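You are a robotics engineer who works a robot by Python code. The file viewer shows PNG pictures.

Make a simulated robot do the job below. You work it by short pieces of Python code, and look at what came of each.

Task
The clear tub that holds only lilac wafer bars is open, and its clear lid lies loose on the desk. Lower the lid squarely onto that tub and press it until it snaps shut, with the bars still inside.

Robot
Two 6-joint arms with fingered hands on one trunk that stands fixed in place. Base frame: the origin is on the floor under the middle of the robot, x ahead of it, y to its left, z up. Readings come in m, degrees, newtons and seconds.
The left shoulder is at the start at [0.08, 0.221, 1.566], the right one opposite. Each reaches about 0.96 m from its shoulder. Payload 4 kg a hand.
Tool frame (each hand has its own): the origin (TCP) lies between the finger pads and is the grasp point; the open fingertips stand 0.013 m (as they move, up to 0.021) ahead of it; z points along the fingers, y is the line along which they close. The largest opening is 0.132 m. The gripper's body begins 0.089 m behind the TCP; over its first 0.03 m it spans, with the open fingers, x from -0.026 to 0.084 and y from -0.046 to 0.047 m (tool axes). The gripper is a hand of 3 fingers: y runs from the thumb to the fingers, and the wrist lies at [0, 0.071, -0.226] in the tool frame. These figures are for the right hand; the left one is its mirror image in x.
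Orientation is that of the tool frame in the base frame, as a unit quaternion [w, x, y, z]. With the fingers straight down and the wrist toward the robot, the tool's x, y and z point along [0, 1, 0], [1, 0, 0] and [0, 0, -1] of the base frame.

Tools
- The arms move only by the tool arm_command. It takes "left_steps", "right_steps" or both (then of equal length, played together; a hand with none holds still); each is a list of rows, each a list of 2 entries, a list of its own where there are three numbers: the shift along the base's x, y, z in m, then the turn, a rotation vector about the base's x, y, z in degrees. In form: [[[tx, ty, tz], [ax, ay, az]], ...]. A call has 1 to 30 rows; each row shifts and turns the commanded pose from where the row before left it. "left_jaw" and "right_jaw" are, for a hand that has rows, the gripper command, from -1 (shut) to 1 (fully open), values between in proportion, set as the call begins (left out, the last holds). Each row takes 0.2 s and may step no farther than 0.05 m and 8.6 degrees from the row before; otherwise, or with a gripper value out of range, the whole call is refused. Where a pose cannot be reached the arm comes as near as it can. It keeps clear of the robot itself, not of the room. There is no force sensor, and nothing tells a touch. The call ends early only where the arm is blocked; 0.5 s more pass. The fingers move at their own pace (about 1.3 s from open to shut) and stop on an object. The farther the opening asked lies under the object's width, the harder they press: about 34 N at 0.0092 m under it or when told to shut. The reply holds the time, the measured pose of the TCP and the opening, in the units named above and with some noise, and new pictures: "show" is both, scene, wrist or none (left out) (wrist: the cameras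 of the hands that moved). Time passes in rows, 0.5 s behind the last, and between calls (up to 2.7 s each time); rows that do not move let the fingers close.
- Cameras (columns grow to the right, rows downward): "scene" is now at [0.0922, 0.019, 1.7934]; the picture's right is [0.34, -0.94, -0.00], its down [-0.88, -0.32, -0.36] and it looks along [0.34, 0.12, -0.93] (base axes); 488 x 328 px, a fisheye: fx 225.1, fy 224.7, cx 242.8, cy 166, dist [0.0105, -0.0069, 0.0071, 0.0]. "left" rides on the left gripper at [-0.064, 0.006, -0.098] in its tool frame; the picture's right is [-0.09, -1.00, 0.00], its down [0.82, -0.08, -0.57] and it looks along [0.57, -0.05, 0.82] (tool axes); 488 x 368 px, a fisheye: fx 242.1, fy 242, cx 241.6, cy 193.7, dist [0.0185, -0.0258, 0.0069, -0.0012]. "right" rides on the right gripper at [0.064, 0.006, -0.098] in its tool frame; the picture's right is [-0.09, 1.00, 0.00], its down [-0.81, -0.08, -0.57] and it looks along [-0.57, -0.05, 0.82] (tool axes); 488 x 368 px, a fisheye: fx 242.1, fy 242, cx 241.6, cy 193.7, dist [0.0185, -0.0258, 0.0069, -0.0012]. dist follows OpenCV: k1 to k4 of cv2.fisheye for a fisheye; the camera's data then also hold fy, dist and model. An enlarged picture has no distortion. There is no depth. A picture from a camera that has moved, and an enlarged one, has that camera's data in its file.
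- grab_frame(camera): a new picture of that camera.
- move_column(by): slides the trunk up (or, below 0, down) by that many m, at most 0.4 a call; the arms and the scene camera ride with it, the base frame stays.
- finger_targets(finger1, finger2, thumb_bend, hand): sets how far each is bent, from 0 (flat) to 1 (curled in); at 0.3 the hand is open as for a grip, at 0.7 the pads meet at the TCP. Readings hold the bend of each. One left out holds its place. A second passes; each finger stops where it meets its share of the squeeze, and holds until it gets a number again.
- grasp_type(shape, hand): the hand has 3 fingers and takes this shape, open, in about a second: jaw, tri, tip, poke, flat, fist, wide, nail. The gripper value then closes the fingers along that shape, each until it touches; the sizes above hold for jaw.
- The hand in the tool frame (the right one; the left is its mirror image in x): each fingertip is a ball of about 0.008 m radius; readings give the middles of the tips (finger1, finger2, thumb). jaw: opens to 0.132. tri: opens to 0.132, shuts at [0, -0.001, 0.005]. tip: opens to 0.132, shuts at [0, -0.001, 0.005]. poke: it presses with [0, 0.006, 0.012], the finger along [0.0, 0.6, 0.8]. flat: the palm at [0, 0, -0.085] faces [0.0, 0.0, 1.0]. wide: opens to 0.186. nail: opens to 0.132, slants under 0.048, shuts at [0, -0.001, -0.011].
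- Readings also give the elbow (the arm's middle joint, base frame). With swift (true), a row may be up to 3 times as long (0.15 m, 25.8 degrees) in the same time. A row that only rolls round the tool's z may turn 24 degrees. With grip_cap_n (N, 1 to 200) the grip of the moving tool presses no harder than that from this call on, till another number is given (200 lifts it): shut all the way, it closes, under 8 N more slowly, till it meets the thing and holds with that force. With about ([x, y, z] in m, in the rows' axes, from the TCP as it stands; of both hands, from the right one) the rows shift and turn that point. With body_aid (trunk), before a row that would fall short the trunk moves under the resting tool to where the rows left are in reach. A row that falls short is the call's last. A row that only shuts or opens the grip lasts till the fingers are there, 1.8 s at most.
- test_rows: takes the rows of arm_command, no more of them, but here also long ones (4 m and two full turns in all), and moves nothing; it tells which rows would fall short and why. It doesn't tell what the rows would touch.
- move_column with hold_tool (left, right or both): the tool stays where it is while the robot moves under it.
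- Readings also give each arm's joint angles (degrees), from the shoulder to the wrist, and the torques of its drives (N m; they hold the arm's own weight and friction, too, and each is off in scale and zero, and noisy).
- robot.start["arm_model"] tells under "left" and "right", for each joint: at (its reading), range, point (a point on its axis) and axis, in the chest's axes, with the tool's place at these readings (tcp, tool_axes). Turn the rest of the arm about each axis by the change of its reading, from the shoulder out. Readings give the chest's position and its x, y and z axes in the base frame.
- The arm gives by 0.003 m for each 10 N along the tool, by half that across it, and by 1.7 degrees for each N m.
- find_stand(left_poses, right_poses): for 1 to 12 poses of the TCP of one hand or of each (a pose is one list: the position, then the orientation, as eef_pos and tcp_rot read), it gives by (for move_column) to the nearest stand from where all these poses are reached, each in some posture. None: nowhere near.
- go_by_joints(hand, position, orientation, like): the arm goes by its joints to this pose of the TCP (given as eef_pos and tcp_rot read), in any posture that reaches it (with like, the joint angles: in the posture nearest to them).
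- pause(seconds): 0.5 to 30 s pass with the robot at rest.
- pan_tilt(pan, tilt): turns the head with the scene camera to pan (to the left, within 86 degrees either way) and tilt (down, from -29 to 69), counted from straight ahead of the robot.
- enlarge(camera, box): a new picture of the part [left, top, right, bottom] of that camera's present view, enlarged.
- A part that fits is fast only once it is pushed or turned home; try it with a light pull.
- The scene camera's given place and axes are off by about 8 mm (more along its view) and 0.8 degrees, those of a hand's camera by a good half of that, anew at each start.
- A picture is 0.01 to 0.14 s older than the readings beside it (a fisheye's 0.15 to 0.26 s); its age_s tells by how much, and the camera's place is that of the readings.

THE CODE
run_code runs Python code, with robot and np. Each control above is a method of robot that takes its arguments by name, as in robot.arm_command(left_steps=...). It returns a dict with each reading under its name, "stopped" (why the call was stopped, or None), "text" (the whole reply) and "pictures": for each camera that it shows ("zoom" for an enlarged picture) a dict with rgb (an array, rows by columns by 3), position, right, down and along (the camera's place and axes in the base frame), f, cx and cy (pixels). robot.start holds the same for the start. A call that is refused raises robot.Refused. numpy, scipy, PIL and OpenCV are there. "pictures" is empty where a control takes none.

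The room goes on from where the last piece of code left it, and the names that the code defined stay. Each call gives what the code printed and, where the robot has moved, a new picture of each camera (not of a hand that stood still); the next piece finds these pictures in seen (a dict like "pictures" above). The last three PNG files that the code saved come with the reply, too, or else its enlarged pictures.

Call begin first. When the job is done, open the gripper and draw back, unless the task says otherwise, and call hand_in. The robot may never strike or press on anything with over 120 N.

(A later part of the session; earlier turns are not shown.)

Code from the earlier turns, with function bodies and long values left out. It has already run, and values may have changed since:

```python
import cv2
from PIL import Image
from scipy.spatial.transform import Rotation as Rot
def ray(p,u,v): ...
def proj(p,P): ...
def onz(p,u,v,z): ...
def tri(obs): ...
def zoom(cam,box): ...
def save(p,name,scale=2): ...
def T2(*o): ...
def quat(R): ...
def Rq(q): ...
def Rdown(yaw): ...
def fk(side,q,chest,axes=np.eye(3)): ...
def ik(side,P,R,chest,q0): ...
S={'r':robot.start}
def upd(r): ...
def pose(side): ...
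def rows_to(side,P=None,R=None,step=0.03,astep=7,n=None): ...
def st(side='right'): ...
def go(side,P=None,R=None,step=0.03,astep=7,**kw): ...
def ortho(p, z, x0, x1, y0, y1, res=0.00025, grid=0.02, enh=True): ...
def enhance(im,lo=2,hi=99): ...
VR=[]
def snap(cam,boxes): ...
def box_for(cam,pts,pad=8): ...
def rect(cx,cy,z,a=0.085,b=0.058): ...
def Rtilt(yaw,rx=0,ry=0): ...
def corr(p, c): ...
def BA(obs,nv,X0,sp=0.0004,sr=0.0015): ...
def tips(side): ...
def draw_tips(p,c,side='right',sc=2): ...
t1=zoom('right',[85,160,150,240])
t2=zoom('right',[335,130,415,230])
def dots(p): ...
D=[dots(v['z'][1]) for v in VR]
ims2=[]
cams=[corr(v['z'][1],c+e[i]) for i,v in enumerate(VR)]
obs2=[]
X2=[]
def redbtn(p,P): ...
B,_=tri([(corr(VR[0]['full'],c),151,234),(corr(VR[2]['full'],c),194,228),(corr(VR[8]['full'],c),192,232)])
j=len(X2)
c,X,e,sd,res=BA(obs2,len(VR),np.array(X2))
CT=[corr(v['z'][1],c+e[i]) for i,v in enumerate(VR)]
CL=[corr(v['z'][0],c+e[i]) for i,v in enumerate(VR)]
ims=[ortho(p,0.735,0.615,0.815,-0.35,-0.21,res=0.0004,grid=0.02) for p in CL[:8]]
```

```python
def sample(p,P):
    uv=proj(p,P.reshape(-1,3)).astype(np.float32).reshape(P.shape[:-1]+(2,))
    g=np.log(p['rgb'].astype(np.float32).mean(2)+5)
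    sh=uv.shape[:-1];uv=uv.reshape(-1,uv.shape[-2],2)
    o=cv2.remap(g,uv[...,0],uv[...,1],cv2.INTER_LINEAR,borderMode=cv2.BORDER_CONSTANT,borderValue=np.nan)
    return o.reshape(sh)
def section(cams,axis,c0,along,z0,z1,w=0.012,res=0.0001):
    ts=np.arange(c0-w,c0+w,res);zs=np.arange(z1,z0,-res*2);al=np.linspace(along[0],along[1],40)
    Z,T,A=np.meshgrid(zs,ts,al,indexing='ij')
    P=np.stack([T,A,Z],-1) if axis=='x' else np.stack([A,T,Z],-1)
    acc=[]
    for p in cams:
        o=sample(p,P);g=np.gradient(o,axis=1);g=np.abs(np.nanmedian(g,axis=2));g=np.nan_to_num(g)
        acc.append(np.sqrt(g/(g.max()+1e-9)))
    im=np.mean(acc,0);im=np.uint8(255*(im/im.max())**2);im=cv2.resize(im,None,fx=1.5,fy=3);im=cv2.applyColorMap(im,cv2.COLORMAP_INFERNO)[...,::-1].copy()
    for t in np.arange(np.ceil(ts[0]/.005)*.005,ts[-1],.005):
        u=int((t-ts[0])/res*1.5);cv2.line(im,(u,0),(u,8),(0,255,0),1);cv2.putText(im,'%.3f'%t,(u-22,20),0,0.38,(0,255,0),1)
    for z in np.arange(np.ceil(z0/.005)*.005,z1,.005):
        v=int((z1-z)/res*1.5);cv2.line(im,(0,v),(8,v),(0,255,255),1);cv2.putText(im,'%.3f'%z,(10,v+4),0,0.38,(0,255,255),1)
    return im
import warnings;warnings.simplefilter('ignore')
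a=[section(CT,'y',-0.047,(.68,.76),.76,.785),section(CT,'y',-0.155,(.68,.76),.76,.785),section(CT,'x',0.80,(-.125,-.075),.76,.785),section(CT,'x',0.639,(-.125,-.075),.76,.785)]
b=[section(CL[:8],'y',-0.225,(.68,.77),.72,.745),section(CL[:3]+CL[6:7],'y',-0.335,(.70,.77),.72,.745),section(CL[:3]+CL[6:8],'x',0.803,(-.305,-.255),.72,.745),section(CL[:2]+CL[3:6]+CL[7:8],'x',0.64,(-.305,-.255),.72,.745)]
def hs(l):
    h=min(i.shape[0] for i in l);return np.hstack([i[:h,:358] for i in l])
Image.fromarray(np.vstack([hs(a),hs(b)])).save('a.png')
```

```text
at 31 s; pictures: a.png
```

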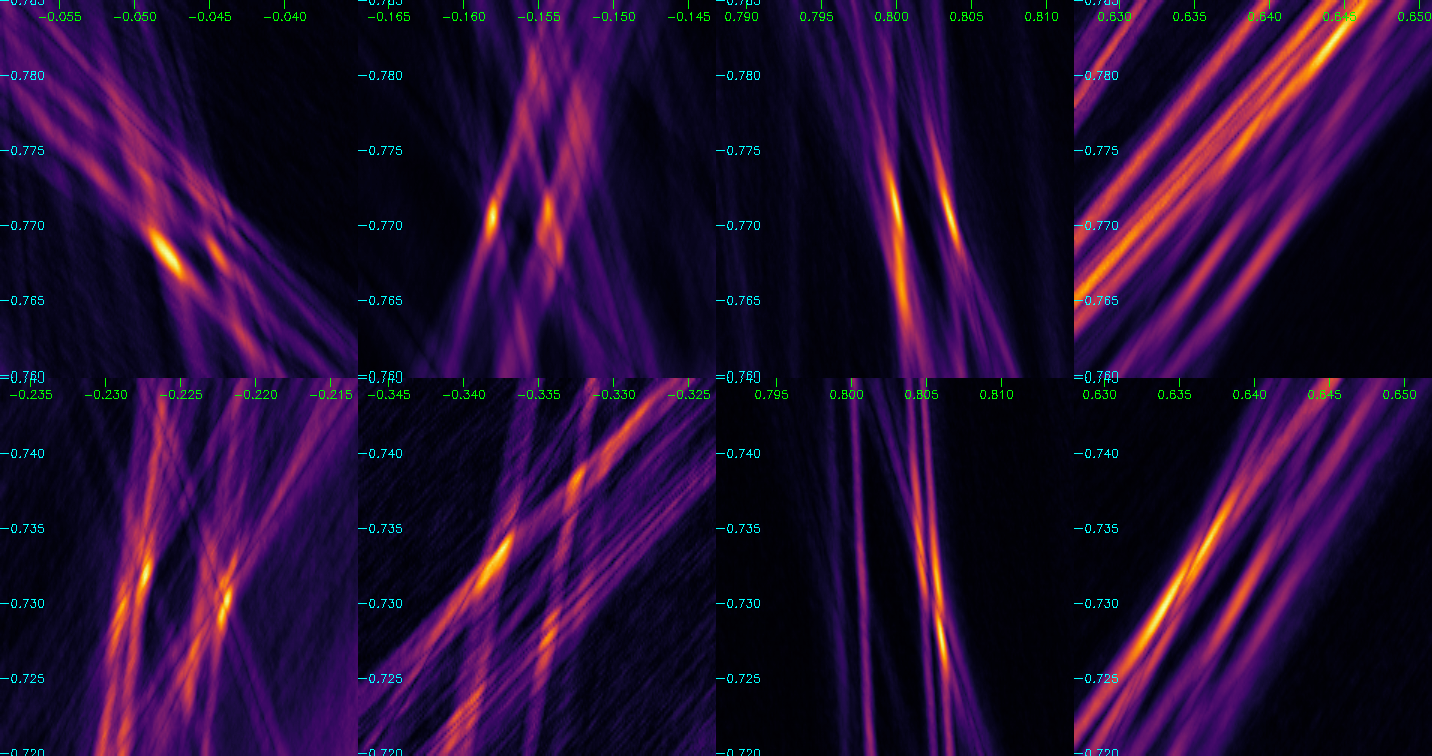

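```python
go('right',[0.72,-0.28,0.82],Rdown(-90))
Z0=[[[0,0,0],[0,0,0]]]
for shape in ('jaw','nail','tip','tri'):
    upd(robot.grasp_type(shape=shape,hand='right'))
    for j in (1,0.85,0.75,0.6):
        r=upd(robot.arm_command(right_steps=Z0,right_jaw=j));print(shape,j,r['right_gripper_width'],r['right_bend'],r['right_fingertips'])
upd(robot.grasp_type(shape='jaw',hand='right'));st()
```

```text
right t 33.3 pos [ 0.7171 -0.2815  0.8212] yaw -90.0 z [-0.006  0.004 -1.   ] w 0.1322 q [11.7, 48.3, 0.0, 51.8, 40.9, -105.3, 87.7] tau [-1.5, 24.41, -0.2, 5.75, 0.37, -0.01, 0.0] chest [0.0048, -0.0008, 1.2477]
jaw 1 0.1322 [0.3, 0.3, 0.3] [[0.0127, 0.0743, 0.0051], [-0.012, 0.074, 0.005], [0.0004, -0.0751, 0.0044]]
jaw 0.85 0.1209 [0.34, 0.34, 0.33] [[0.0124, 0.068, 0.0049], [-0.0123, 0.0678, 0.0045], [0.0, -0.069, 0.0038]]
jaw 0.75 0.1149 [0.36, 0.36, 0.35] [[0.0116, 0.0641, 0.006], [-0.0117, 0.0638, 0.0066], [-0.0001, -0.0645, 0.0048]]
jaw 0.6 0.1047 [0.39, 0.39, 0.39] [[0.0122, 0.0597, 0.0062], [-0.012, 0.0601, 0.0062], [0.0008, -0.0611, 0.0037]]
nail 1 0.1316 [0.3, 0.3, 0.3] [[0.0118, 0.0743, 0.0058], [-0.0118, 0.0746, 0.005], [0.0001, -0.0741, 0.0037]]
nail 0.85 0.1232 [0.35, 0.34, 0.33] [[0.0118, 0.0659, 0.0077], [-0.0115, 0.0659, 0.0065], [-0.0002, -0.0664, 0.0058]]
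nail 0.75 0.1154 [0.36, 0.35, 0.35] [[0.0126, 0.0654, 0.0049], [-0.012, 0.0652, 0.0062], [-0.0005, -0.0662, 0.0046]]
nail 0.6 0.1057 [0.38, 0.38, 0.38] [[0.0122, 0.0601, 0.0062], [-0.0125, 0.0596, 0.0062], [-0.0002, -0.0617, 0.0042]]
tip 1 0.1308 [0.3, 0.3, 0.3] [[0.0116, 0.0732, 0.0046], [-0.0115, 0.0743, 0.0047], [-0.0003, -0.0763, 0.0039]]
tip 0.85 0.1229 [0.34, 0.34, 0.33] [[0.0126, 0.0669, 0.0058], [-0.0121, 0.0675, 0.0058], [0.0001, -0.0672, 0.005]]
tip 0.75 0.1162 [0.36, 0.36, 0.35] [[0.0115, 0.0652, 0.006], [-0.0126, 0.0647, 0.0059], [-0.0002, -0.0652, 0.0053]]
tip 0.6 0.1028 [0.39, 0.39, 0.39] [[0.0119, 0.0597, 0.0052], [-0.0119, 0.0583, 0.0056], [0.0002, -0.0606, 0.0036]]
tri 1 0.1319 [0.3, 0.3, 0.27] [[0.0123, 0.0742, 0.0054], [-0.0122, 0.0744, 0.0052], [-0.0002, -0.075, 0.0043]]
tri 0.85 0.1205 [0.34, 0.34, 0.34] [[0.0116, 0.0673, 0.0064], [-0.0115, 0.067, 0.0057], [-0.0004, -0.0678, 0.0053]]
tri 0.75 0.1153 [0.36, 0.36, 0.35] [[0.0122, 0.064, 0.0062], [-0.0116, 0.0634, 0.0056], [0.0002, -0.0659, 0.005]]
tri 0.6 0.1037 [0.4, 0.4, 0.38] [[0.0122, 0.0585, 0.0058], [-0.0121, 0.0574, 0.0073], [0.0, -0.0593, 0.0045]]
right t 51.7 pos [ 0.717  -0.2814  0.8211] yaw -90.0 z [-0.006  0.002 -1.   ] w 0.1302 q [11.6, 48.2, 0.0, 51.9, 40.8, -105.3, 87.8] tau [-1.71, 24.84, -0.3, 5.23, 0.42, 0.04, 0.05] chest [0.0047, -0.0007, 1.2477]
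at 52 s; pictures: scene, right
```

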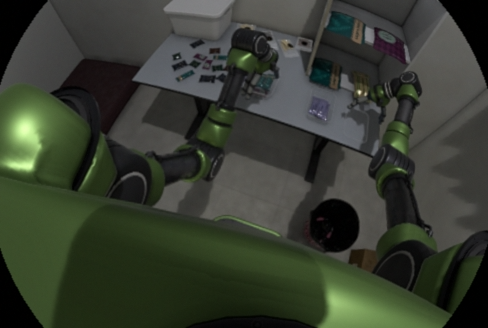

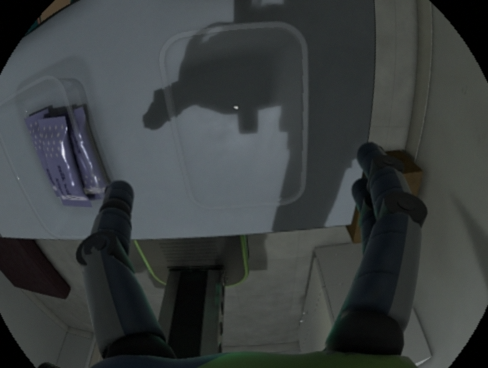

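```python
p=corr(seen['right'],c)
print([np.round(onz(p,u,v,0),3) for u,v in [(418,30),(418,100),(415,150)]])
print([np.round(onz(p,u,v,0.728),3) for u,v in [(376,30),(374,100),(358,222),(200,236)]])
ch=np.array(S['r']['chest position'])
for yaw,th,P in [(-180,45,(0.70,-0.43,0.75)),(-160,45,(0.70,-0.43,0.75)),(-160,40,(0.72,-0.41,0.76)),(-150,40,(0.74,-0.41,0.76))]:
    R=Rtilt(yaw,th,0);q,er=ik('right',np.array(P),R,ch,[20,40,0,60,40,-80,140]);pts=fk('right',q,ch)[2]
    print(yaw,th,np.round(q),round(er,4),'elbow',np.round(pts[3],2),'wrist',np.round(pts[5],2),'cam',np.round(P+R@[0.064,0.006,-0.098],3))
```

```text
[array([ 0.91 , -1.043,  0.   ]), array([ 0.586, -1.072,  0.   ]), array([ 0.331, -1.113,  0.   ])]
[array([ 0.804, -0.402,  0.728]), array([ 0.741, -0.403,  0.728]), array([ 0.598, -0.41 ,  0.728]), array([ 0.596, -0.224,  0.728])]
-180 45 [ 34.  57.   0.  12.  62. -63. 136.] 0.015 elbow [ 0.36 -0.41  1.08] wrist [ 0.61 -0.58  0.92] cam [ 0.694 -0.545  0.774]
-160 45 [ 35.  56.   0.  12.  71. -71. 116.] 0.0276 elbow [ 0.35 -0.41  1.07] wrist [ 0.6  -0.58  0.91] cam [ 0.716 -0.543  0.775]
-160 40 [ 31.  58.   0.  12.  68. -68. 117.] 0.0196 elbow [ 0.37 -0.4   1.08] wrist [ 0.63 -0.56  0.93] cam [ 0.736 -0.521  0.795]
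-150 40 [ 31.  58.   0.  12.  71. -70. 108.] 0.0369 elbow [ 0.37 -0.39  1.08] wrist [ 0.64 -0.55  0.93] cam [ 0.767 -0.518  0.798]
at 52 s; pictures: none, as the robot has not moved
```

```python
go('right',[0.67,-0.34,0.83],Rtilt(-150,15,0))
P,R=[0.655,-0.42,0.765],Rtilt(-180,46,0)
print(robot.test_rows(right_steps=rows_to('right',P,R))['text'])
go('right',P,R);upd(robot.pause(seconds=0.6))
SV=snap('right',[box_for('right',rect(.72,-.28,.73)+rect(.72,-.1,.775)),box_for('right',[[.63,-.34,.72],[.69,-.34,.72],[.63,-.22,.74]],4),box_for('right',rect(.72,-.1,.775)+rect(.72,-.1,.728),4)])
for n_,z in zip('abc',SV['z']): save(enhance(z['rgb']),n_+'.png')
```

```text
right t 54.1 pos [ 0.6723 -0.3412  0.8297] yaw -151.01 z [-0.001  0.259 -0.966] w 0.132 q [21.8, 33.1, 0.0, 77.8, 42.8, -85.8, 139.9] tau [-1.81, 20.82, -0.31, 5.67, 0.41, 0.45, 0.09] chest [0.0035, 0.0001, 1.2476]
every row is in reach
right fingertips at the last pose, as now bent (base frame): [[0.582, -0.423, 0.753], [0.582, -0.407, 0.77], [0.731, -0.416, 0.762]]
right t 56.6 pos [ 0.6565 -0.4189  0.7652] yaw 179.96 z [-0.001  0.716 -0.698] w 0.132 q [35.5, 42.5, 0.0, 41.6, 58.1, -74.9, 150.4] tau [-2.2, 22.98, -0.34, 5.52, 0.69, 0.03, 0.2] chest [0.0037, -0.0003, 1.2476]
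at 57 s; pictures: scene, right, a.png, b.png, c.png
```

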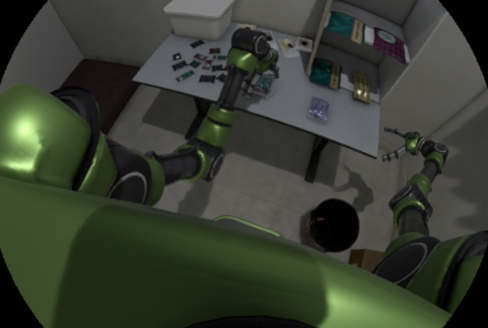

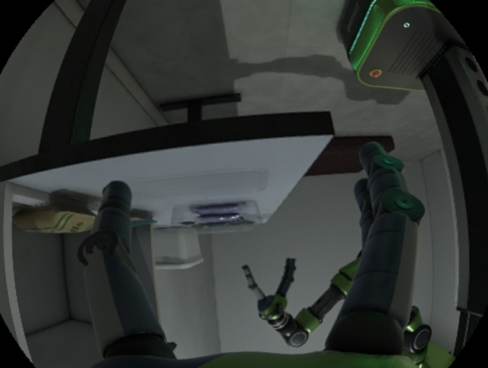

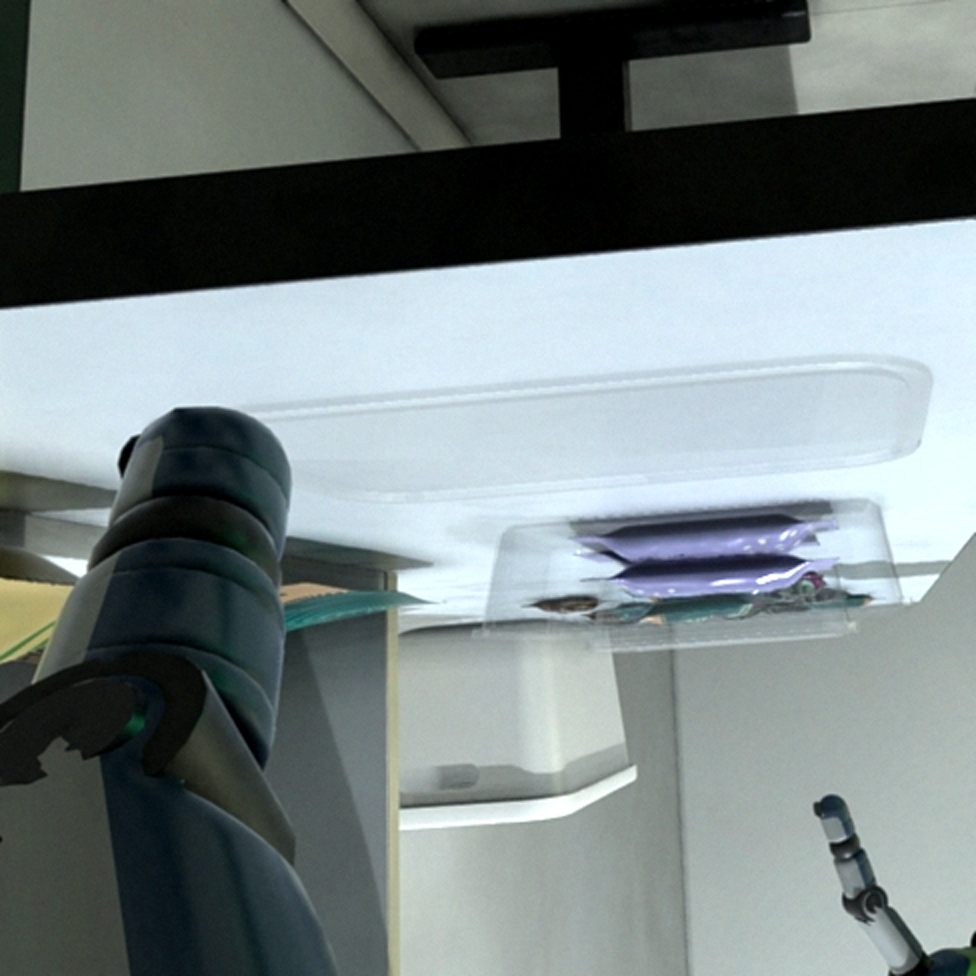

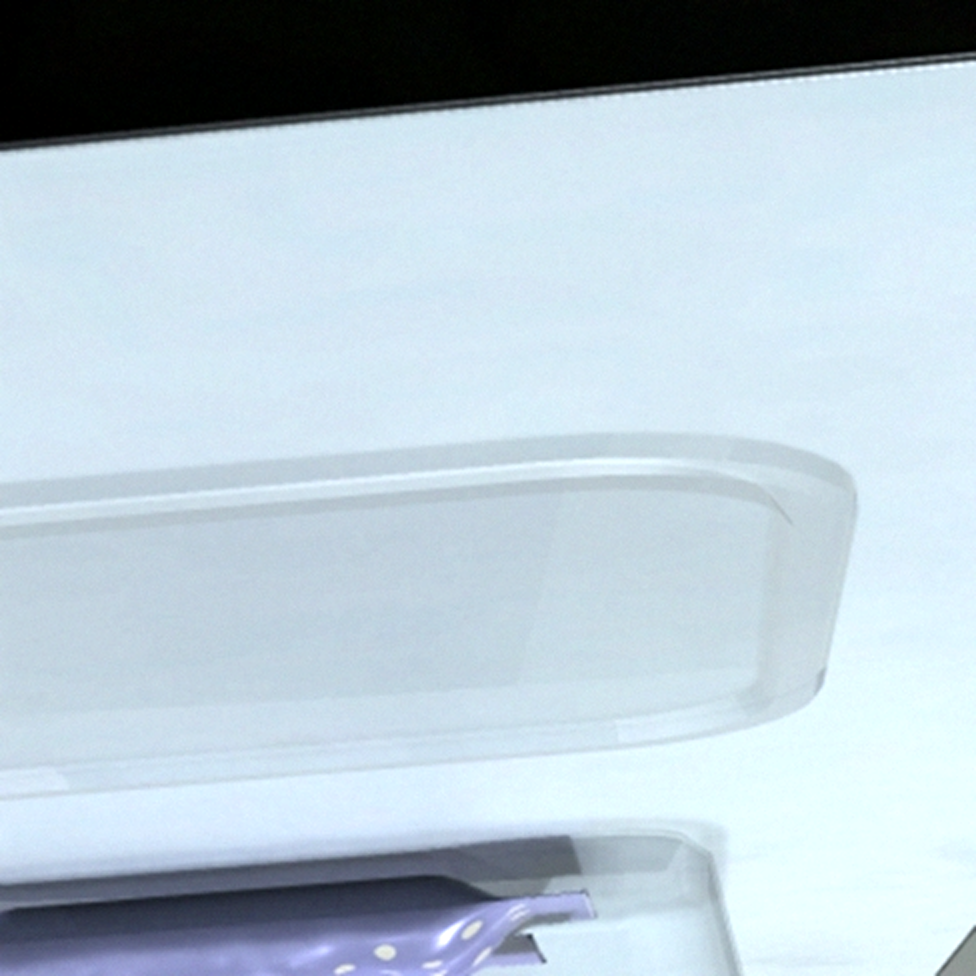

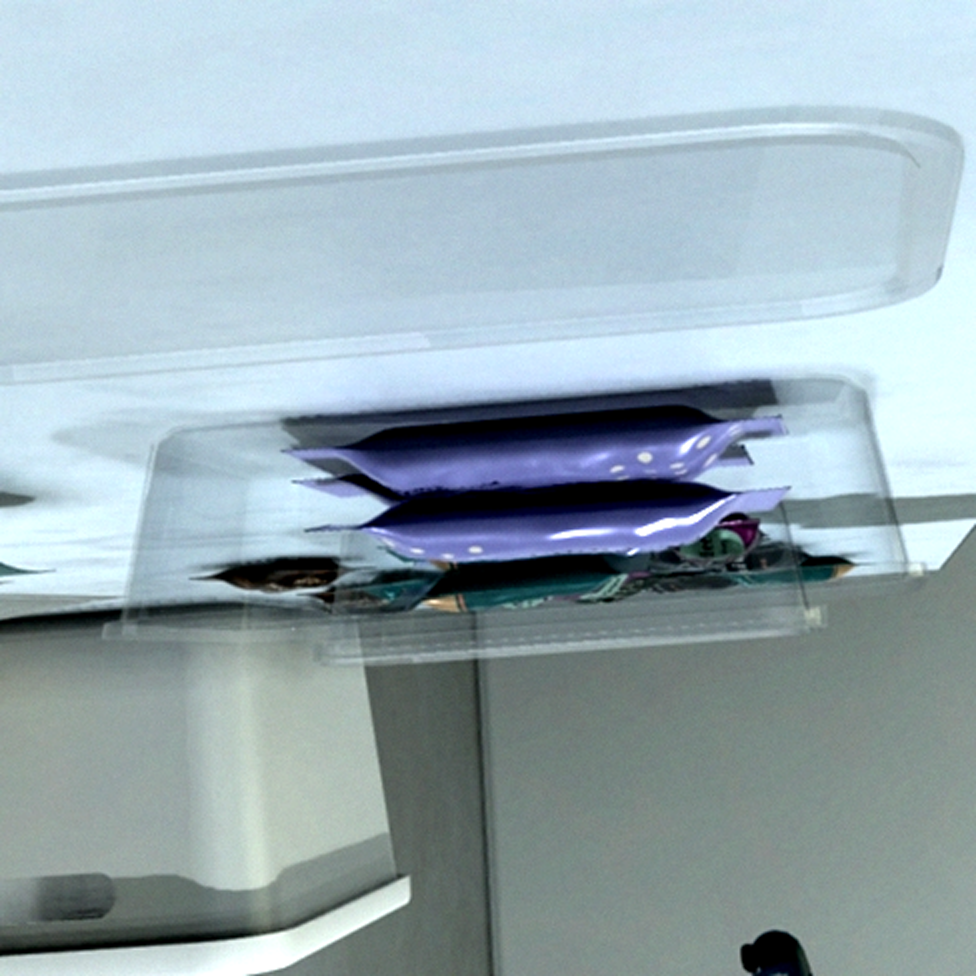

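```python
p=corr(SV['z'][1],c)
def ony(p,u,v,y):
    d=ray(p,u,v);return p['position']+d*(y-p['position'][1])/d[1]
print(p['position'])
for v,y in [(457,-0.338),(480,-0.338),(490,-0.337),(502,-0.333),(513,-0.331),(776,-0.223),(753,-0.228),(121,-0.404)]: print(v,np.round(ony(p,150,v/2,y),4))
print(tri([(p,150,121/2),(corr(VR[0]['full'],c),349,130)]))
go('right',[0.67,-0.34,0.83],Rtilt(-150,15,0))
def settle(side,P,R,tol=0.0006,n=4):
    for _ in range(n):
        ps=[];Rs=[]
        for k in range(3):
            upd(robot.pause(seconds=0.5));a,b=pose(side);ps.append(a);Rs.append(b)
        d=np.array(P)-np.mean(ps,0);a=np.degrees(Rot.from_matrix(R@Rot.from_matrix(Rs).mean().as_matrix().T).as_rotvec())
        print('err',np.round(d*1000,1),np.round(a,2))
        if np.linalg.norm(d)<tol and np.linalg.norm(a)<0.25: break
        upd(robot.arm_command(**{side+'_steps':[[(d*0.8).tolist(),(a*0.8).tolist()]]}))
go('right',[0.72,-0.28,0.78],Rdown(-90));settle('right',[0.72,-0.28,0.78],Rdown(-90))
go('right',[0.72,-0.28,0.757],Rdown(-90),step=0.01);settle('right',[0.72,-0.28,0.757],Rdown(-90))
G0=snap('right',[[80,0,420,260]])
Image.fromarray(ortho(corr(G0['z'][0],c),0.732,0.62,0.82,-0.37,-0.19)).save('a.png')
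```

```text
[ 0.65031491 -0.5426013   0.78703447]
457 [ 0.6742 -0.338   0.7283]
480 [ 0.6743 -0.338   0.73  ]
490 [ 0.6744 -0.337   0.7305]
502 [ 0.675  -0.333   0.7303]
513 [ 0.6753 -0.331   0.7306]
776 [ 0.6897 -0.223   0.7315]
753 [ 0.689  -0.228   0.7298]
121 [ 0.6655 -0.404   0.7301]
(array([ 0.68499449, -0.39890132,  0.72125848]), [array([-184.5,  -45. ]), array([-3.4, 18. ])])
right t 59.1 pos [ 0.6682 -0.34    0.8315] yaw -150.52 z [ 0.001  0.26  -0.966] w 0.132 q [22.0, 32.3, 0.0, 79.3, 43.1, -86.4, 139.8] tau [-2.02, 21.49, -0.26, 5.29, 0.46, 0.29, 0.03] chest [0.0036, 0.0004, 1.2476]
right t 61.5 pos [ 0.7218 -0.2799  0.7797] yaw -90.11 z [ 0.     0.002 -1.   ] w 0.132 q [11.5, 48.8, 0.0, 43.8, 39.9, -99.2, 82.8] tau [-1.44, 25.17, -0.19, 5.13, 0.55, 0.11, 0.0] chest [0.0042, -0.0011, 1.248]
err [-2.   0.   0.3] [-0.23  0.11  0.23]
err [-0.1 -0.5  1.4] [-0.23  0.11  0.23]
err [-0.2  0.6 -0.5] [ 0.23 -0.34 -0.11]
err [ 0.2  0.5 -0.4] [-0.    0.23 -0.23]
right t 70.9 pos [ 0.7194 -0.2775  0.757 ] yaw -90.23 z [-0.01  0.   -1.  ] w 0.132 q [11.2, 49.3, 0.0, 39.2, 39.2, -96.1, 80.7] tau [-2.03, 24.62, -0.15, 5.52, 0.41, 0.03, 0.07] chest [0.0044, -0.0011, 1.248]
err [ 0.7 -2.5 -0.1] [ 0.   -0.57  0.23]
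err [-0.4  0.1 -0.1] [ 0.   -0.11  0.23]
err [-0.2 -1.4  0.8] [ 0.   -0.11  0.23]
err [-0.6  1.6  1. ] [ 0.11  0.34 -0.23]
at 80 s; pictures: scene, right, a.png
```

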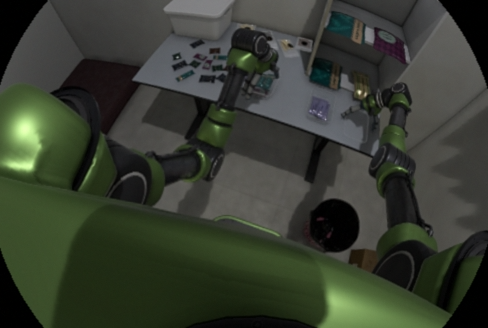

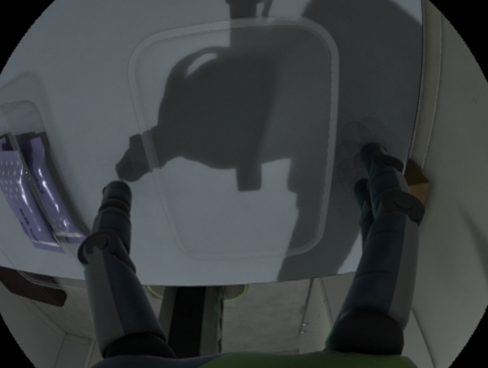

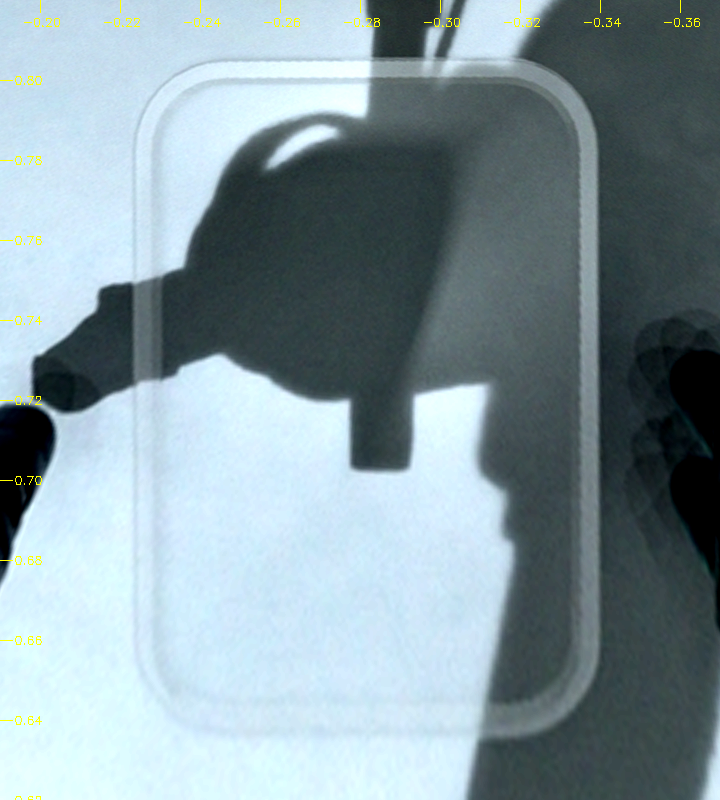

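```python
def step(side,d,a=(0,0,0),n=1,**kw):
    r=upd(robot.arm_command(**{side+'_steps':[[(np.array(d)/n).tolist(),(np.array(a)/n).tolist()]]*n},**kw));return r
def brief(side='right'):
    r=S['r'];p,R=pose(side);print(np.round(p,4),np.round(R[:,2],3),'yaw',round(np.degrees(np.arctan2(R[1,1],R[0,1])),1),'w',r[side+'_gripper_width'],'tau',r[side+'_joint torques'],'tipz',np.round(tips(side)[:,2],4),r[side+'_bend'])
upd(robot.pause(seconds=0.5));brief()
step('right',[0,0,0],right_jaw=0.95);brief()
step('right',[0,0,-0.008],n=2);brief()
for k in range(6):
    step('right',[0,0,-0.0015]);brief()
    if S['r']['right_joint torques'][1]<22.0: break
```

```text
[ 0.7196 -0.2811  0.758 ] [ 0.004 -0.002 -1.   ] yaw -89.8 w 0.132 tau [-1.6, 24.74, -0.25, 5.13, 0.45, -0.03, 0.04] tipz [0.7525 0.753  0.7545] [0.3, 0.3, 0.28]
[ 0.7196 -0.2811  0.758 ] [ 0.004 -0.002 -1.   ] yaw -89.8 w 0.1295 tau [-1.74, 24.76, -0.22, 5.27, 0.43, 0.0, 0.04] tipz [0.7503 0.7504 0.7488] [0.36, 0.36, 0.31]
[ 0.7202 -0.2799  0.7489] [ 0.002 -0.002 -1.   ] yaw -89.8 w 0.1298 tau [-1.67, 25.24, -0.16, 5.13, 0.42, 0.06, -0.01] tipz [0.7433 0.7442 0.7452] [0.31, 0.31, 0.31]
[ 0.7188 -0.2806  0.7477] [ 0.002 -0.002 -1.   ] yaw -89.8 w 0.1298 tau [-1.57, 25.51, -0.21, 5.1, 0.4, 0.06, -0.01] tipz [0.7421 0.743  0.744 ] [0.31, 0.31, 0.31]
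[ 0.7187 -0.2795  0.7465] [ 0.002 -0.002 -1.   ] yaw -89.8 w 0.1298 tau [-1.66, 25.38, -0.3, 4.84, 0.41, 0.05, -0.01] tipz [0.7409 0.7418 0.7428] [0.31, 0.31, 0.31]
[ 0.7187 -0.2806  0.7445] [ 0.002  0.    -1.   ] yaw -89.8 w 0.1298 tau [-2.24, 25.37, -0.21, 5.08, 0.46, 0.05, -0.03] tipz [0.7387 0.7397 0.7409] [0.31, 0.31, 0.31]
[ 0.7191 -0.2814  0.743 ] [ 0.002  0.    -1.   ] yaw -89.8 w 0.1298 tau [-1.77, 25.34, -0.18, 5.01, 0.38, 0.07, 0.01] tipz [0.7372 0.7382 0.7394] [0.31, 0.31, 0.31]
[ 0.7192 -0.2805  0.7432] [ 0.004 -0.002 -1.   ] yaw -89.8 w 0.1298 tau [-2.01, 24.8, -0.23, 4.82, 0.31, 0.14, -0.05] tipz [0.7376 0.7385 0.7395] [0.31, 0.31, 0.31]
[ 0.7193 -0.2811  0.7427] [ 0.006  0.    -1.   ] yaw -89.8 w 0.1296 tau [-1.86, 22.08, -0.28, 3.63, 0.28, -0.11, 0.06] tipz [0.7375 0.7374 0.7388] [0.31, 0.31, 0.31]
at 86 s; pictures: scene, right
```

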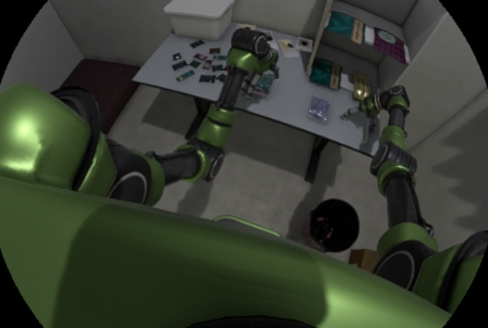

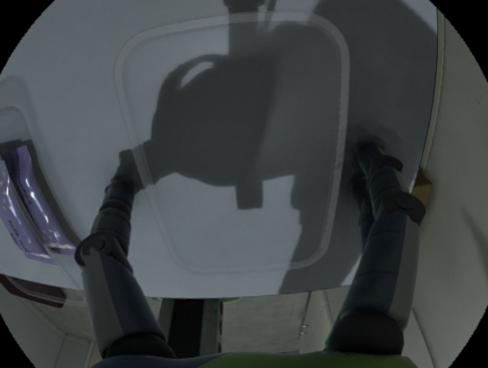

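```python
step('right',[0,0,0],[-0.5,0,0]);brief()
r=step('right',[0,0,0],right_jaw=0.55,grip_cap_n=8);brief()
upd(robot.pause(seconds=1.0));brief();print(S['r']['right_fingertips'])
t1=zoom('right',[95,140,165,220]);t2=zoom('right',[325,125,405,215])
Image.fromarray(np.hstack([enhance(t1['rgb']),enhance(t2['rgb'])])).save('a.png')
```

```text
[ 0.7193 -0.2811  0.7427] [ 0.006  0.    -1.   ] yaw -89.8 w 0.1293 tau [-1.82, 22.61, -0.29, 3.61, 0.29, -0.16, 0.08] tipz [0.7375 0.7374 0.7388] [0.31, 0.31, 0.31]
[ 0.7186 -0.2797  0.7429] [ 0.008 -0.006 -1.   ] yaw -89.9 w 0.1135 tau [-1.59, 21.46, -0.29, 3.77, 0.07, -0.11, 0.09] tipz [0.7372 0.7371 0.7371] [0.37, 0.36, 0.36]
[ 0.7186 -0.2801  0.743 ] [ 0.006 -0.008 -1.   ] yaw -89.8 w 0.1126 tau [-1.89, 21.73, -0.37, 3.68, 0.21, -0.03, 0.01] tipz [0.7386 0.7375 0.7371] [0.37, 0.36, 0.36]
[[0.0124, 0.0616, 0.005], [-0.0117, 0.0638, 0.0059], [0.0006, -0.0642, 0.0054]]
at 88 s; pictures: scene, right, a.png
```

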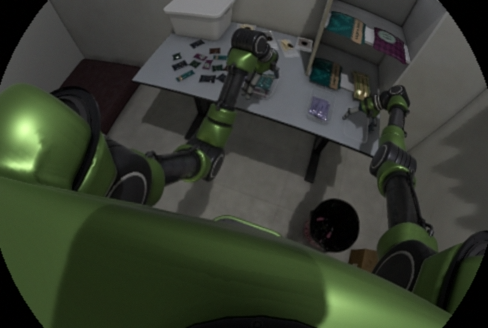

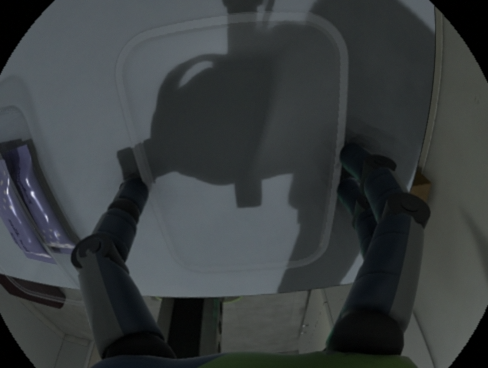

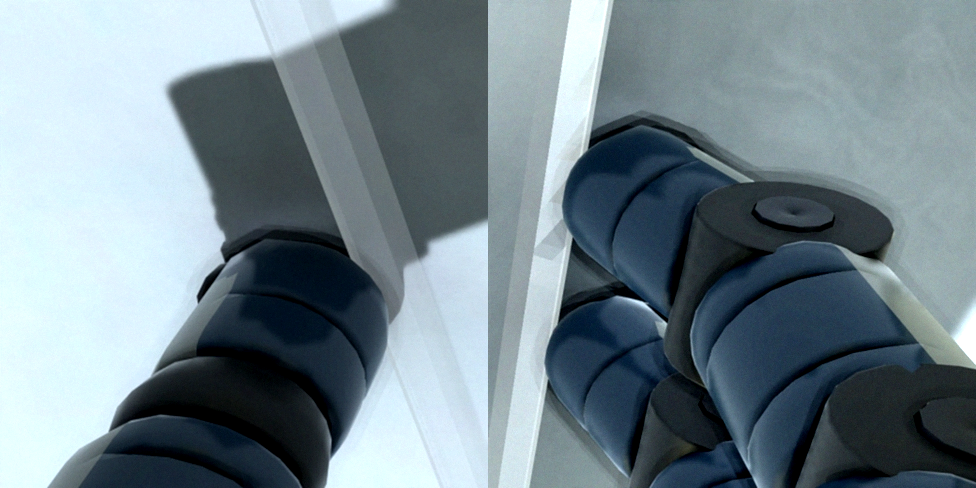

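```python
G1=snap('right',[[100,0,370,290]])
step('right',[0,0,0.012],n=6);brief();upd(robot.pause(seconds=1.0));brief()
G2=snap('right',[[100,0,370,290]])
Image.fromarray(np.hstack([enhance(G1['z'][0]['rgb']),enhance(G2['z'][0]['rgb'])])).save('a.png')
```

```text
[ 0.7194 -0.2804  0.7525] [ 0.002 -0.002 -1.   ] yaw -89.9 w 0.1026 tau [-1.78, 24.54, -0.22, 5.4, 0.47, -0.02, 0.05] tipz [0.7477 0.7474 0.7483] [0.39, 0.39, 0.39]
[ 0.7195 -0.2805  0.7525] [ 0.002 -0.002 -1.   ] yaw -89.9 w 0.1026 tau [-1.7, 24.81, -0.25, 5.29, 0.47, -0.01, 0.02] tipz [0.7477 0.7474 0.7483] [0.39, 0.39, 0.39]
at 91 s; pictures: scene, right, a.png
```

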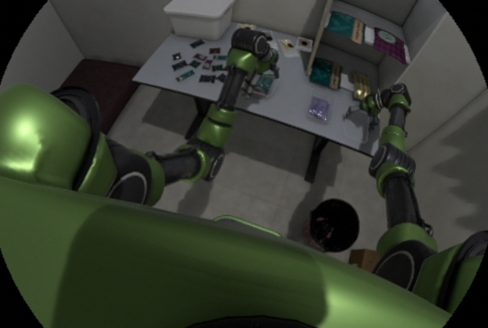

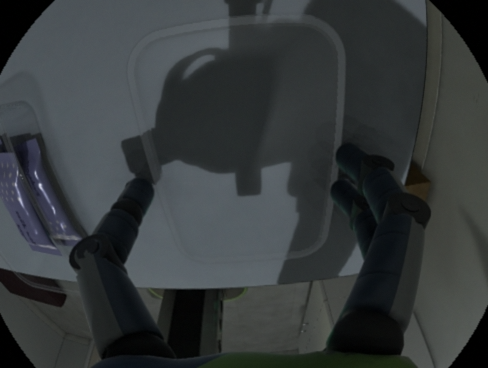

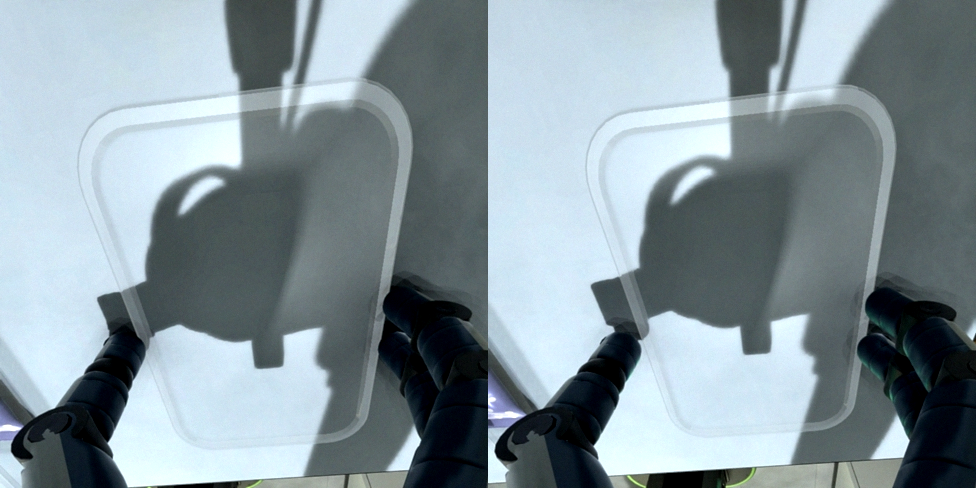

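```python
step('right',[0,0,0.03],n=3,right_jaw=1)
def toolcam(p,side='right',cc=None):
    q=corr(p,c if cc is None else cc);P,R=pose(side);q=dict(q);q['position']=R.T@(q['position']-P)
    for k in ('right','down','along'): q[k]=R.T@q[k]
    return q
def prof(p,x,y0,y1,z0,z1,res=0.0002):
    ys=np.arange(y0,y1,res);zs=np.arange(z0,z1,res);Z,Y=np.meshgrid(zs,ys,indexing='ij')
    uv=proj(p,np.stack([np.full(Y.size,x),Y.ravel(),Z.ravel()],1)).reshape(Y.shape+(2,)).astype(np.float32)
    im=cv2.remap(p['rgb'],uv[...,0],uv[...,1],cv2.INTER_CUBIC);im=np.uint8(255*np.clip(im/110.,0,1)**0.7)
    for y in np.arange(np.ceil(y0/.01)*.01,y1,.01):
        u=int((y-y0)/res);cv2.line(im,(u,0),(u,8),(255,255,0),1);cv2.putText(im,'%.2f'%y,(u-15,20),0,0.38,(255,255,0),1)
    for z in np.arange(np.ceil(z0/.01)*.01,z1,.01):
        v=int((z-z0)/res);cv2.line(im,(0,v),(8,v),(255,255,0),1);cv2.putText(im,'%.2f'%z,(10,v+4),0,0.38,(255,255,0),1)
    return im
out=[]
for shape in ('jaw','nail','tip','tri'):
    upd(robot.grasp_type(shape=shape,hand='right'));step('right',[0,0,0],right_jaw=0.76);upd(robot.pause(seconds=1.0));print(shape,S['r']['right_gripper_width'],S['r']['right_fingertips'])
    z=zoom('right',[320,130,450,360]);out.append(prof(toolcam(z),0.021,0.02,0.095,-0.075,0.03))
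Image.fromarray(np.hstack(out)).save('a.png')
upd(robot.grasp_type(shape='jaw',hand='right'))
```

```text
jaw 0.1156 [[0.0115, 0.0658, 0.0046], [-0.0131, 0.0658, 0.005], [0.0005, -0.067, 0.0041]]
nail 0.1178 [[0.0119, 0.0659, 0.005], [-0.0125, 0.0653, 0.0063], [0.0004, -0.0678, 0.0039]]
tip 0.1167 [[0.012, 0.0657, 0.0057], [-0.0128, 0.0662, 0.0047], [-0.0003, -0.0668, 0.0037]]
tri 0.1153 [[0.0119, 0.0665, 0.0049], [-0.0129, 0.0656, 0.0056], [-0.0003, -0.0682, 0.0039]]
at 106 s; pictures: scene, right, a.png
```

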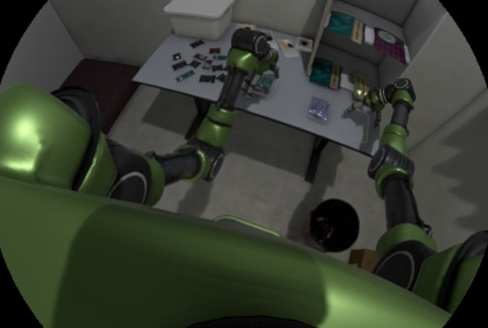

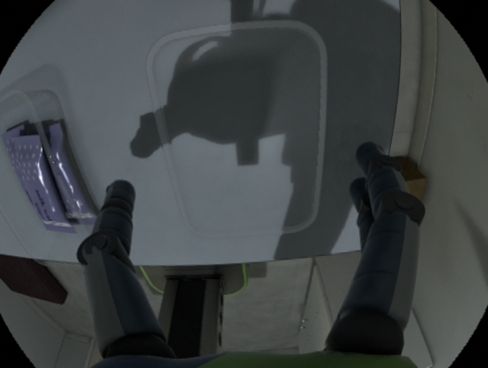

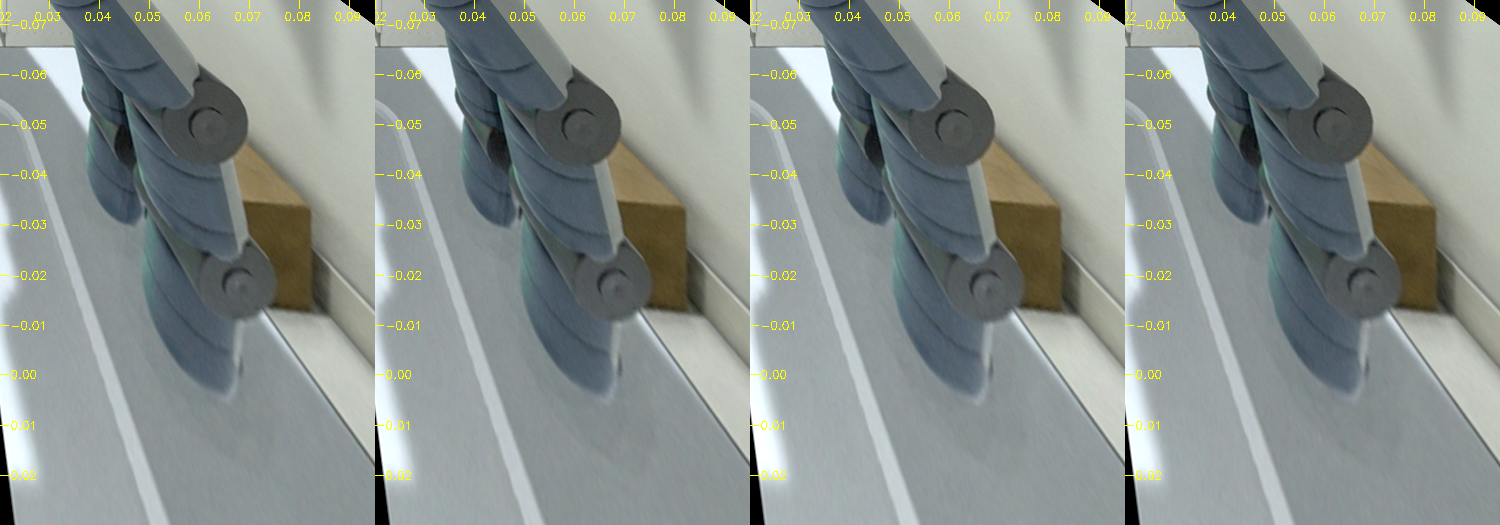

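```python
upd(robot.pause(seconds=0.6));brief()
G3=snap('right',[[110,0,370,300]])
Image.fromarray(ortho(corr(G3['z'][0],c),0.7295,0.57,0.82,-0.37,-0.19,res=0.0003,grid=0.01)).save('a.png')
p=corr(G3['full'],c)
a=[section([corr(G3['z'][0],c),corr(G2['z'][0],c),corr(G0['z'][0],c)],'x',0.598,(-.31,-.25),.72,.745),section(CT,'x',0.598,(-.14,-.07),.72,.745)]
Image.fromarray(hs(a)).save('b.png')
```

```text
[ 0.7187 -0.2806  0.7823] [ 0.002 -0.002 -1.   ] yaw -89.9 w 0.131 tau [-1.7, 24.74, -0.24, 5.31, 0.46, 0.03, 0.03] tipz [0.7768 0.7771 0.7781] [0.3, 0.3, 0.31]
at 106 s; pictures: scene, a.png, b.png
```

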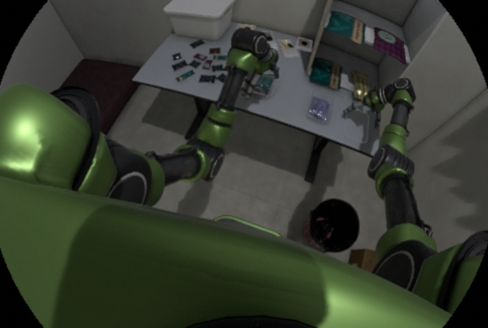

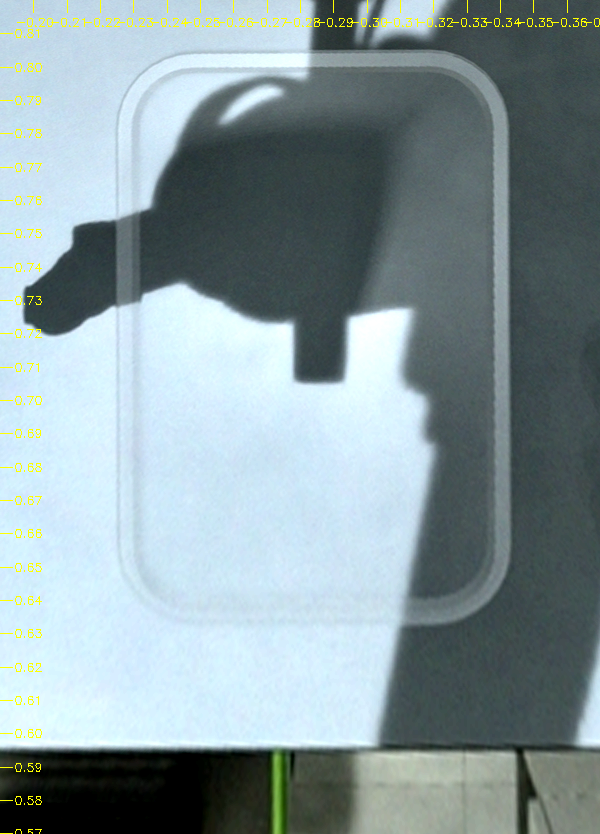

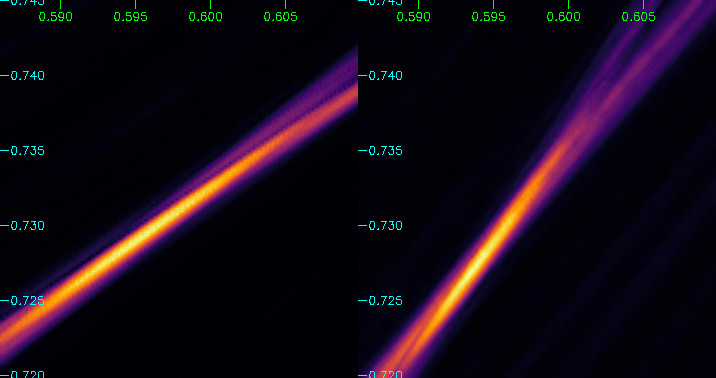

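```python
ch=np.array(S['r']['chest position'])
for P in [(0.63,-0.284,0.743),(0.574,-0.284,0.734),(0.574,-0.284,0.77),(0.60,-0.284,0.80),(0.68,-0.1,0.80)]:
    q,er=ik('right',np.array(P),Rdown(-90),ch,S['r']['right_joint angles']);print(P,np.round(q),round(er,4))
Rg=Rtilt(-90,-0.4,0)
go('right',[0.735,-0.2838,0.752],Rg,step=0.01,right_jaw=1);settle('right',[0.735,-0.2838,0.748],Rg,tol=0.001,n=2)
for k in range(8):
    step('right',[0,0,-0.0015]);brief()
    if S['r']['right_joint torques'][1]<24.3: break
```

```text
(0.63, -0.284, 0.743) [  14.   31.    0.   69.   41. -107.   86.] 0.0
(0.574, -0.284, 0.734) [  15.   21.    0.   82.   41. -110.   88.] 0.0
(0.574, -0.284, 0.77) [  15.   22.    0.   87.   43. -115.   92.] 0.0
(0.6, -0.284, 0.8) [  14.   27.    0.   84.   44. -115.   94.] 0.0029
(0.68, -0.1, 0.8) [ -5.  38.   0.  66.  40. -98. 103.] 0.0
right t 108.4 pos [ 0.7362 -0.2831  0.7528] yaw -90.23 z [ 0.004 -0.012 -1.   ] w 0.131 q [11.3, 55.7, 0.0, 26.2, 38.6, -90.4, 76.1] tau [-1.58, 25.46, -0.28, 5.24, 0.46, -0.11, 0.05] chest [0.003, 0.0002, 1.2477]
err [-0.9 -0.8 -4.5] [0.29 0.12 0.23]
err [-0.7  0.1 -1.3] [ 0.17  0.11 -0.23]
[ 0.7352 -0.2841  0.7466] [-0.004 -0.002 -1.   ] yaw -90.1 w 0.131 tau [-1.52, 26.38, -0.21, 4.88, 0.44, -0.02, 0.0] tipz [0.741  0.7415 0.7425] [0.3, 0.3, 0.31]
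[ 0.7359 -0.2843  0.7437] [-0.004 -0.002 -1.   ] yaw -90.1 w 0.131 tau [-1.77, 26.49, -0.28, 4.69, 0.47, -0.03, 0.0] tipz [0.7381 0.7386 0.7396] [0.3, 0.3, 0.31]
[ 0.7346 -0.2848  0.7429] [-0.004 -0.002 -1.   ] yaw -90.2 w 0.131 tau [-1.74, 26.54, -0.16, 4.6, 0.46, 0.0, -0.01] tipz [0.7373 0.7378 0.7388] [0.3, 0.3, 0.31]
[ 0.735  -0.2841  0.7418] [-0.004 -0.002 -1.   ] yaw -90.2 w 0.131 tau [-1.6, 25.26, -0.3, 4.1, 0.22, 0.02, 0.02] tipz [0.7362 0.7367 0.7377] [0.3, 0.3, 0.31]
[ 0.7351 -0.2842  0.7415] [-0.004 -0.006 -1.   ] yaw -90.1 w 0.1311 tau [-1.74, 24.42, -0.31, 3.71, 0.37, 0.08, -0.02] tipz [0.7375 0.7367 0.737 ] [0.3, 0.3, 0.28]
[ 0.7344 -0.2855  0.7409] [ 0. -0. -1.] yaw -90.1 w 0.1309 tau [-2.13, 22.42, -0.19, 3.29, 0.06, -0.24, 0.15] tipz [0.7365 0.7375 0.7367] [0.3, 0.3, 0.27]
at 117 s; pictures: scene, right
```

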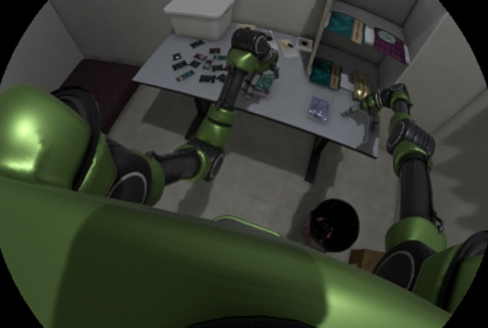

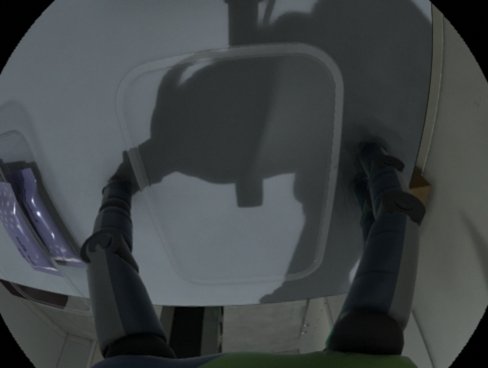

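```python
step('right',[0,0,0.0015]);brief()
step('right',[0,0,0],right_jaw=0.62,grip_cap_n=6);upd(robot.pause(seconds=0.7));brief()
step('right',[-0.03,0,0],n=10);brief();upd(robot.pause(seconds=0.5))
G=snap('right',[[100,20,370,320]])
Image.fromarray(ortho(corr(G['z'][0],c),0.731,0.55,0.82,-0.37,-0.19,res=0.0003,grid=0.02)).save('a.png')
```

```text
[ 0.7344 -0.2853  0.7411] [-0.004 -0.004 -1.   ] yaw -90.1 w 0.1317 tau [-1.76, 24.47, -0.32, 3.29, 0.25, 0.03, 0.0] tipz [0.7369 0.7357 0.7369] [0.3, 0.3, 0.3]
[ 0.7329 -0.2843  0.7428] [-0.002 -0.006 -1.   ] yaw -90.0 w 0.1086 tau [-1.81, 23.17, -0.15, 2.82, 0.11, -0.2, 0.12] tipz [0.7382 0.7385 0.7379] [0.37, 0.36, 0.38]
[ 0.7038 -0.2846  0.743 ] [ 0.    -0.006 -1.   ] yaw -90.0 w 0.1087 tau [-1.71, 20.22, -0.24, 2.9, 0.11, -0.12, 0.08] tipz [0.7385 0.7377 0.7392] [0.37, 0.37, 0.37]
at 122 s; pictures: scene, right, a.png
```

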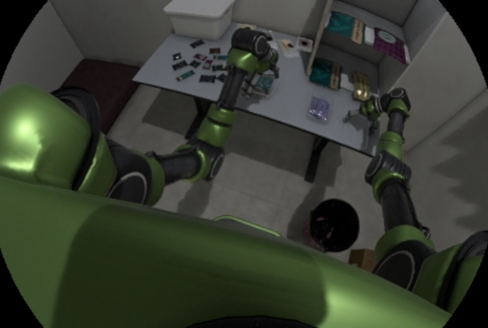

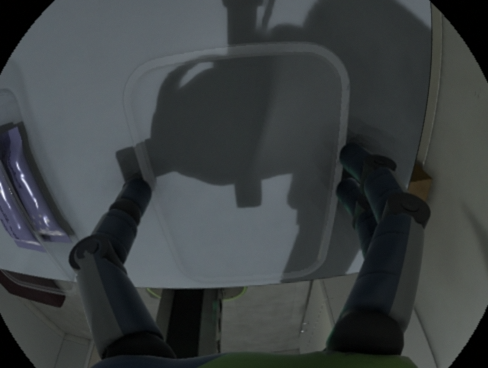

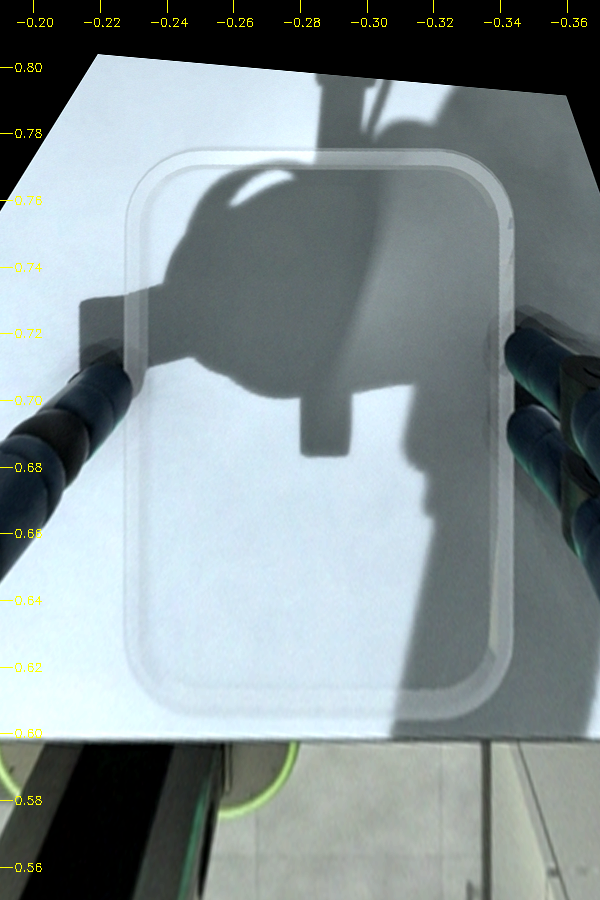

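```python
step('right',[-0.04,0,0.0005],n=13);brief()
step('right',[-0.034,0,0],n=12);brief();upd(robot.pause(seconds=0.5))
G=snap('right',[[100,20,370,320]])
Image.fromarray(ortho(corr(G['z'][0],c),0.731,0.50,0.74,-0.37,-0.19,res=0.0003,grid=0.02)).save('a.png')
```

```text
[ 0.6626 -0.2835  0.7434] [ 0.    -0.006 -1.   ] yaw -90.0 w 0.1045 tau [-1.7, 17.69, -0.28, 3.7, -0.02, -0.27, 0.19] tipz [0.738  0.7387 0.7396] [0.38, 0.38, 0.39]
[ 0.6289 -0.284   0.7451] [ 0.002 -0.008 -1.   ] yaw -90.0 w 0.1069 tau [-1.51, 15.73, -0.17, 3.56, 0.09, -0.39, 0.25] tipz [0.7398 0.7397 0.7412] [0.38, 0.37, 0.38]
at 129 s; pictures: scene, right, a.png
```

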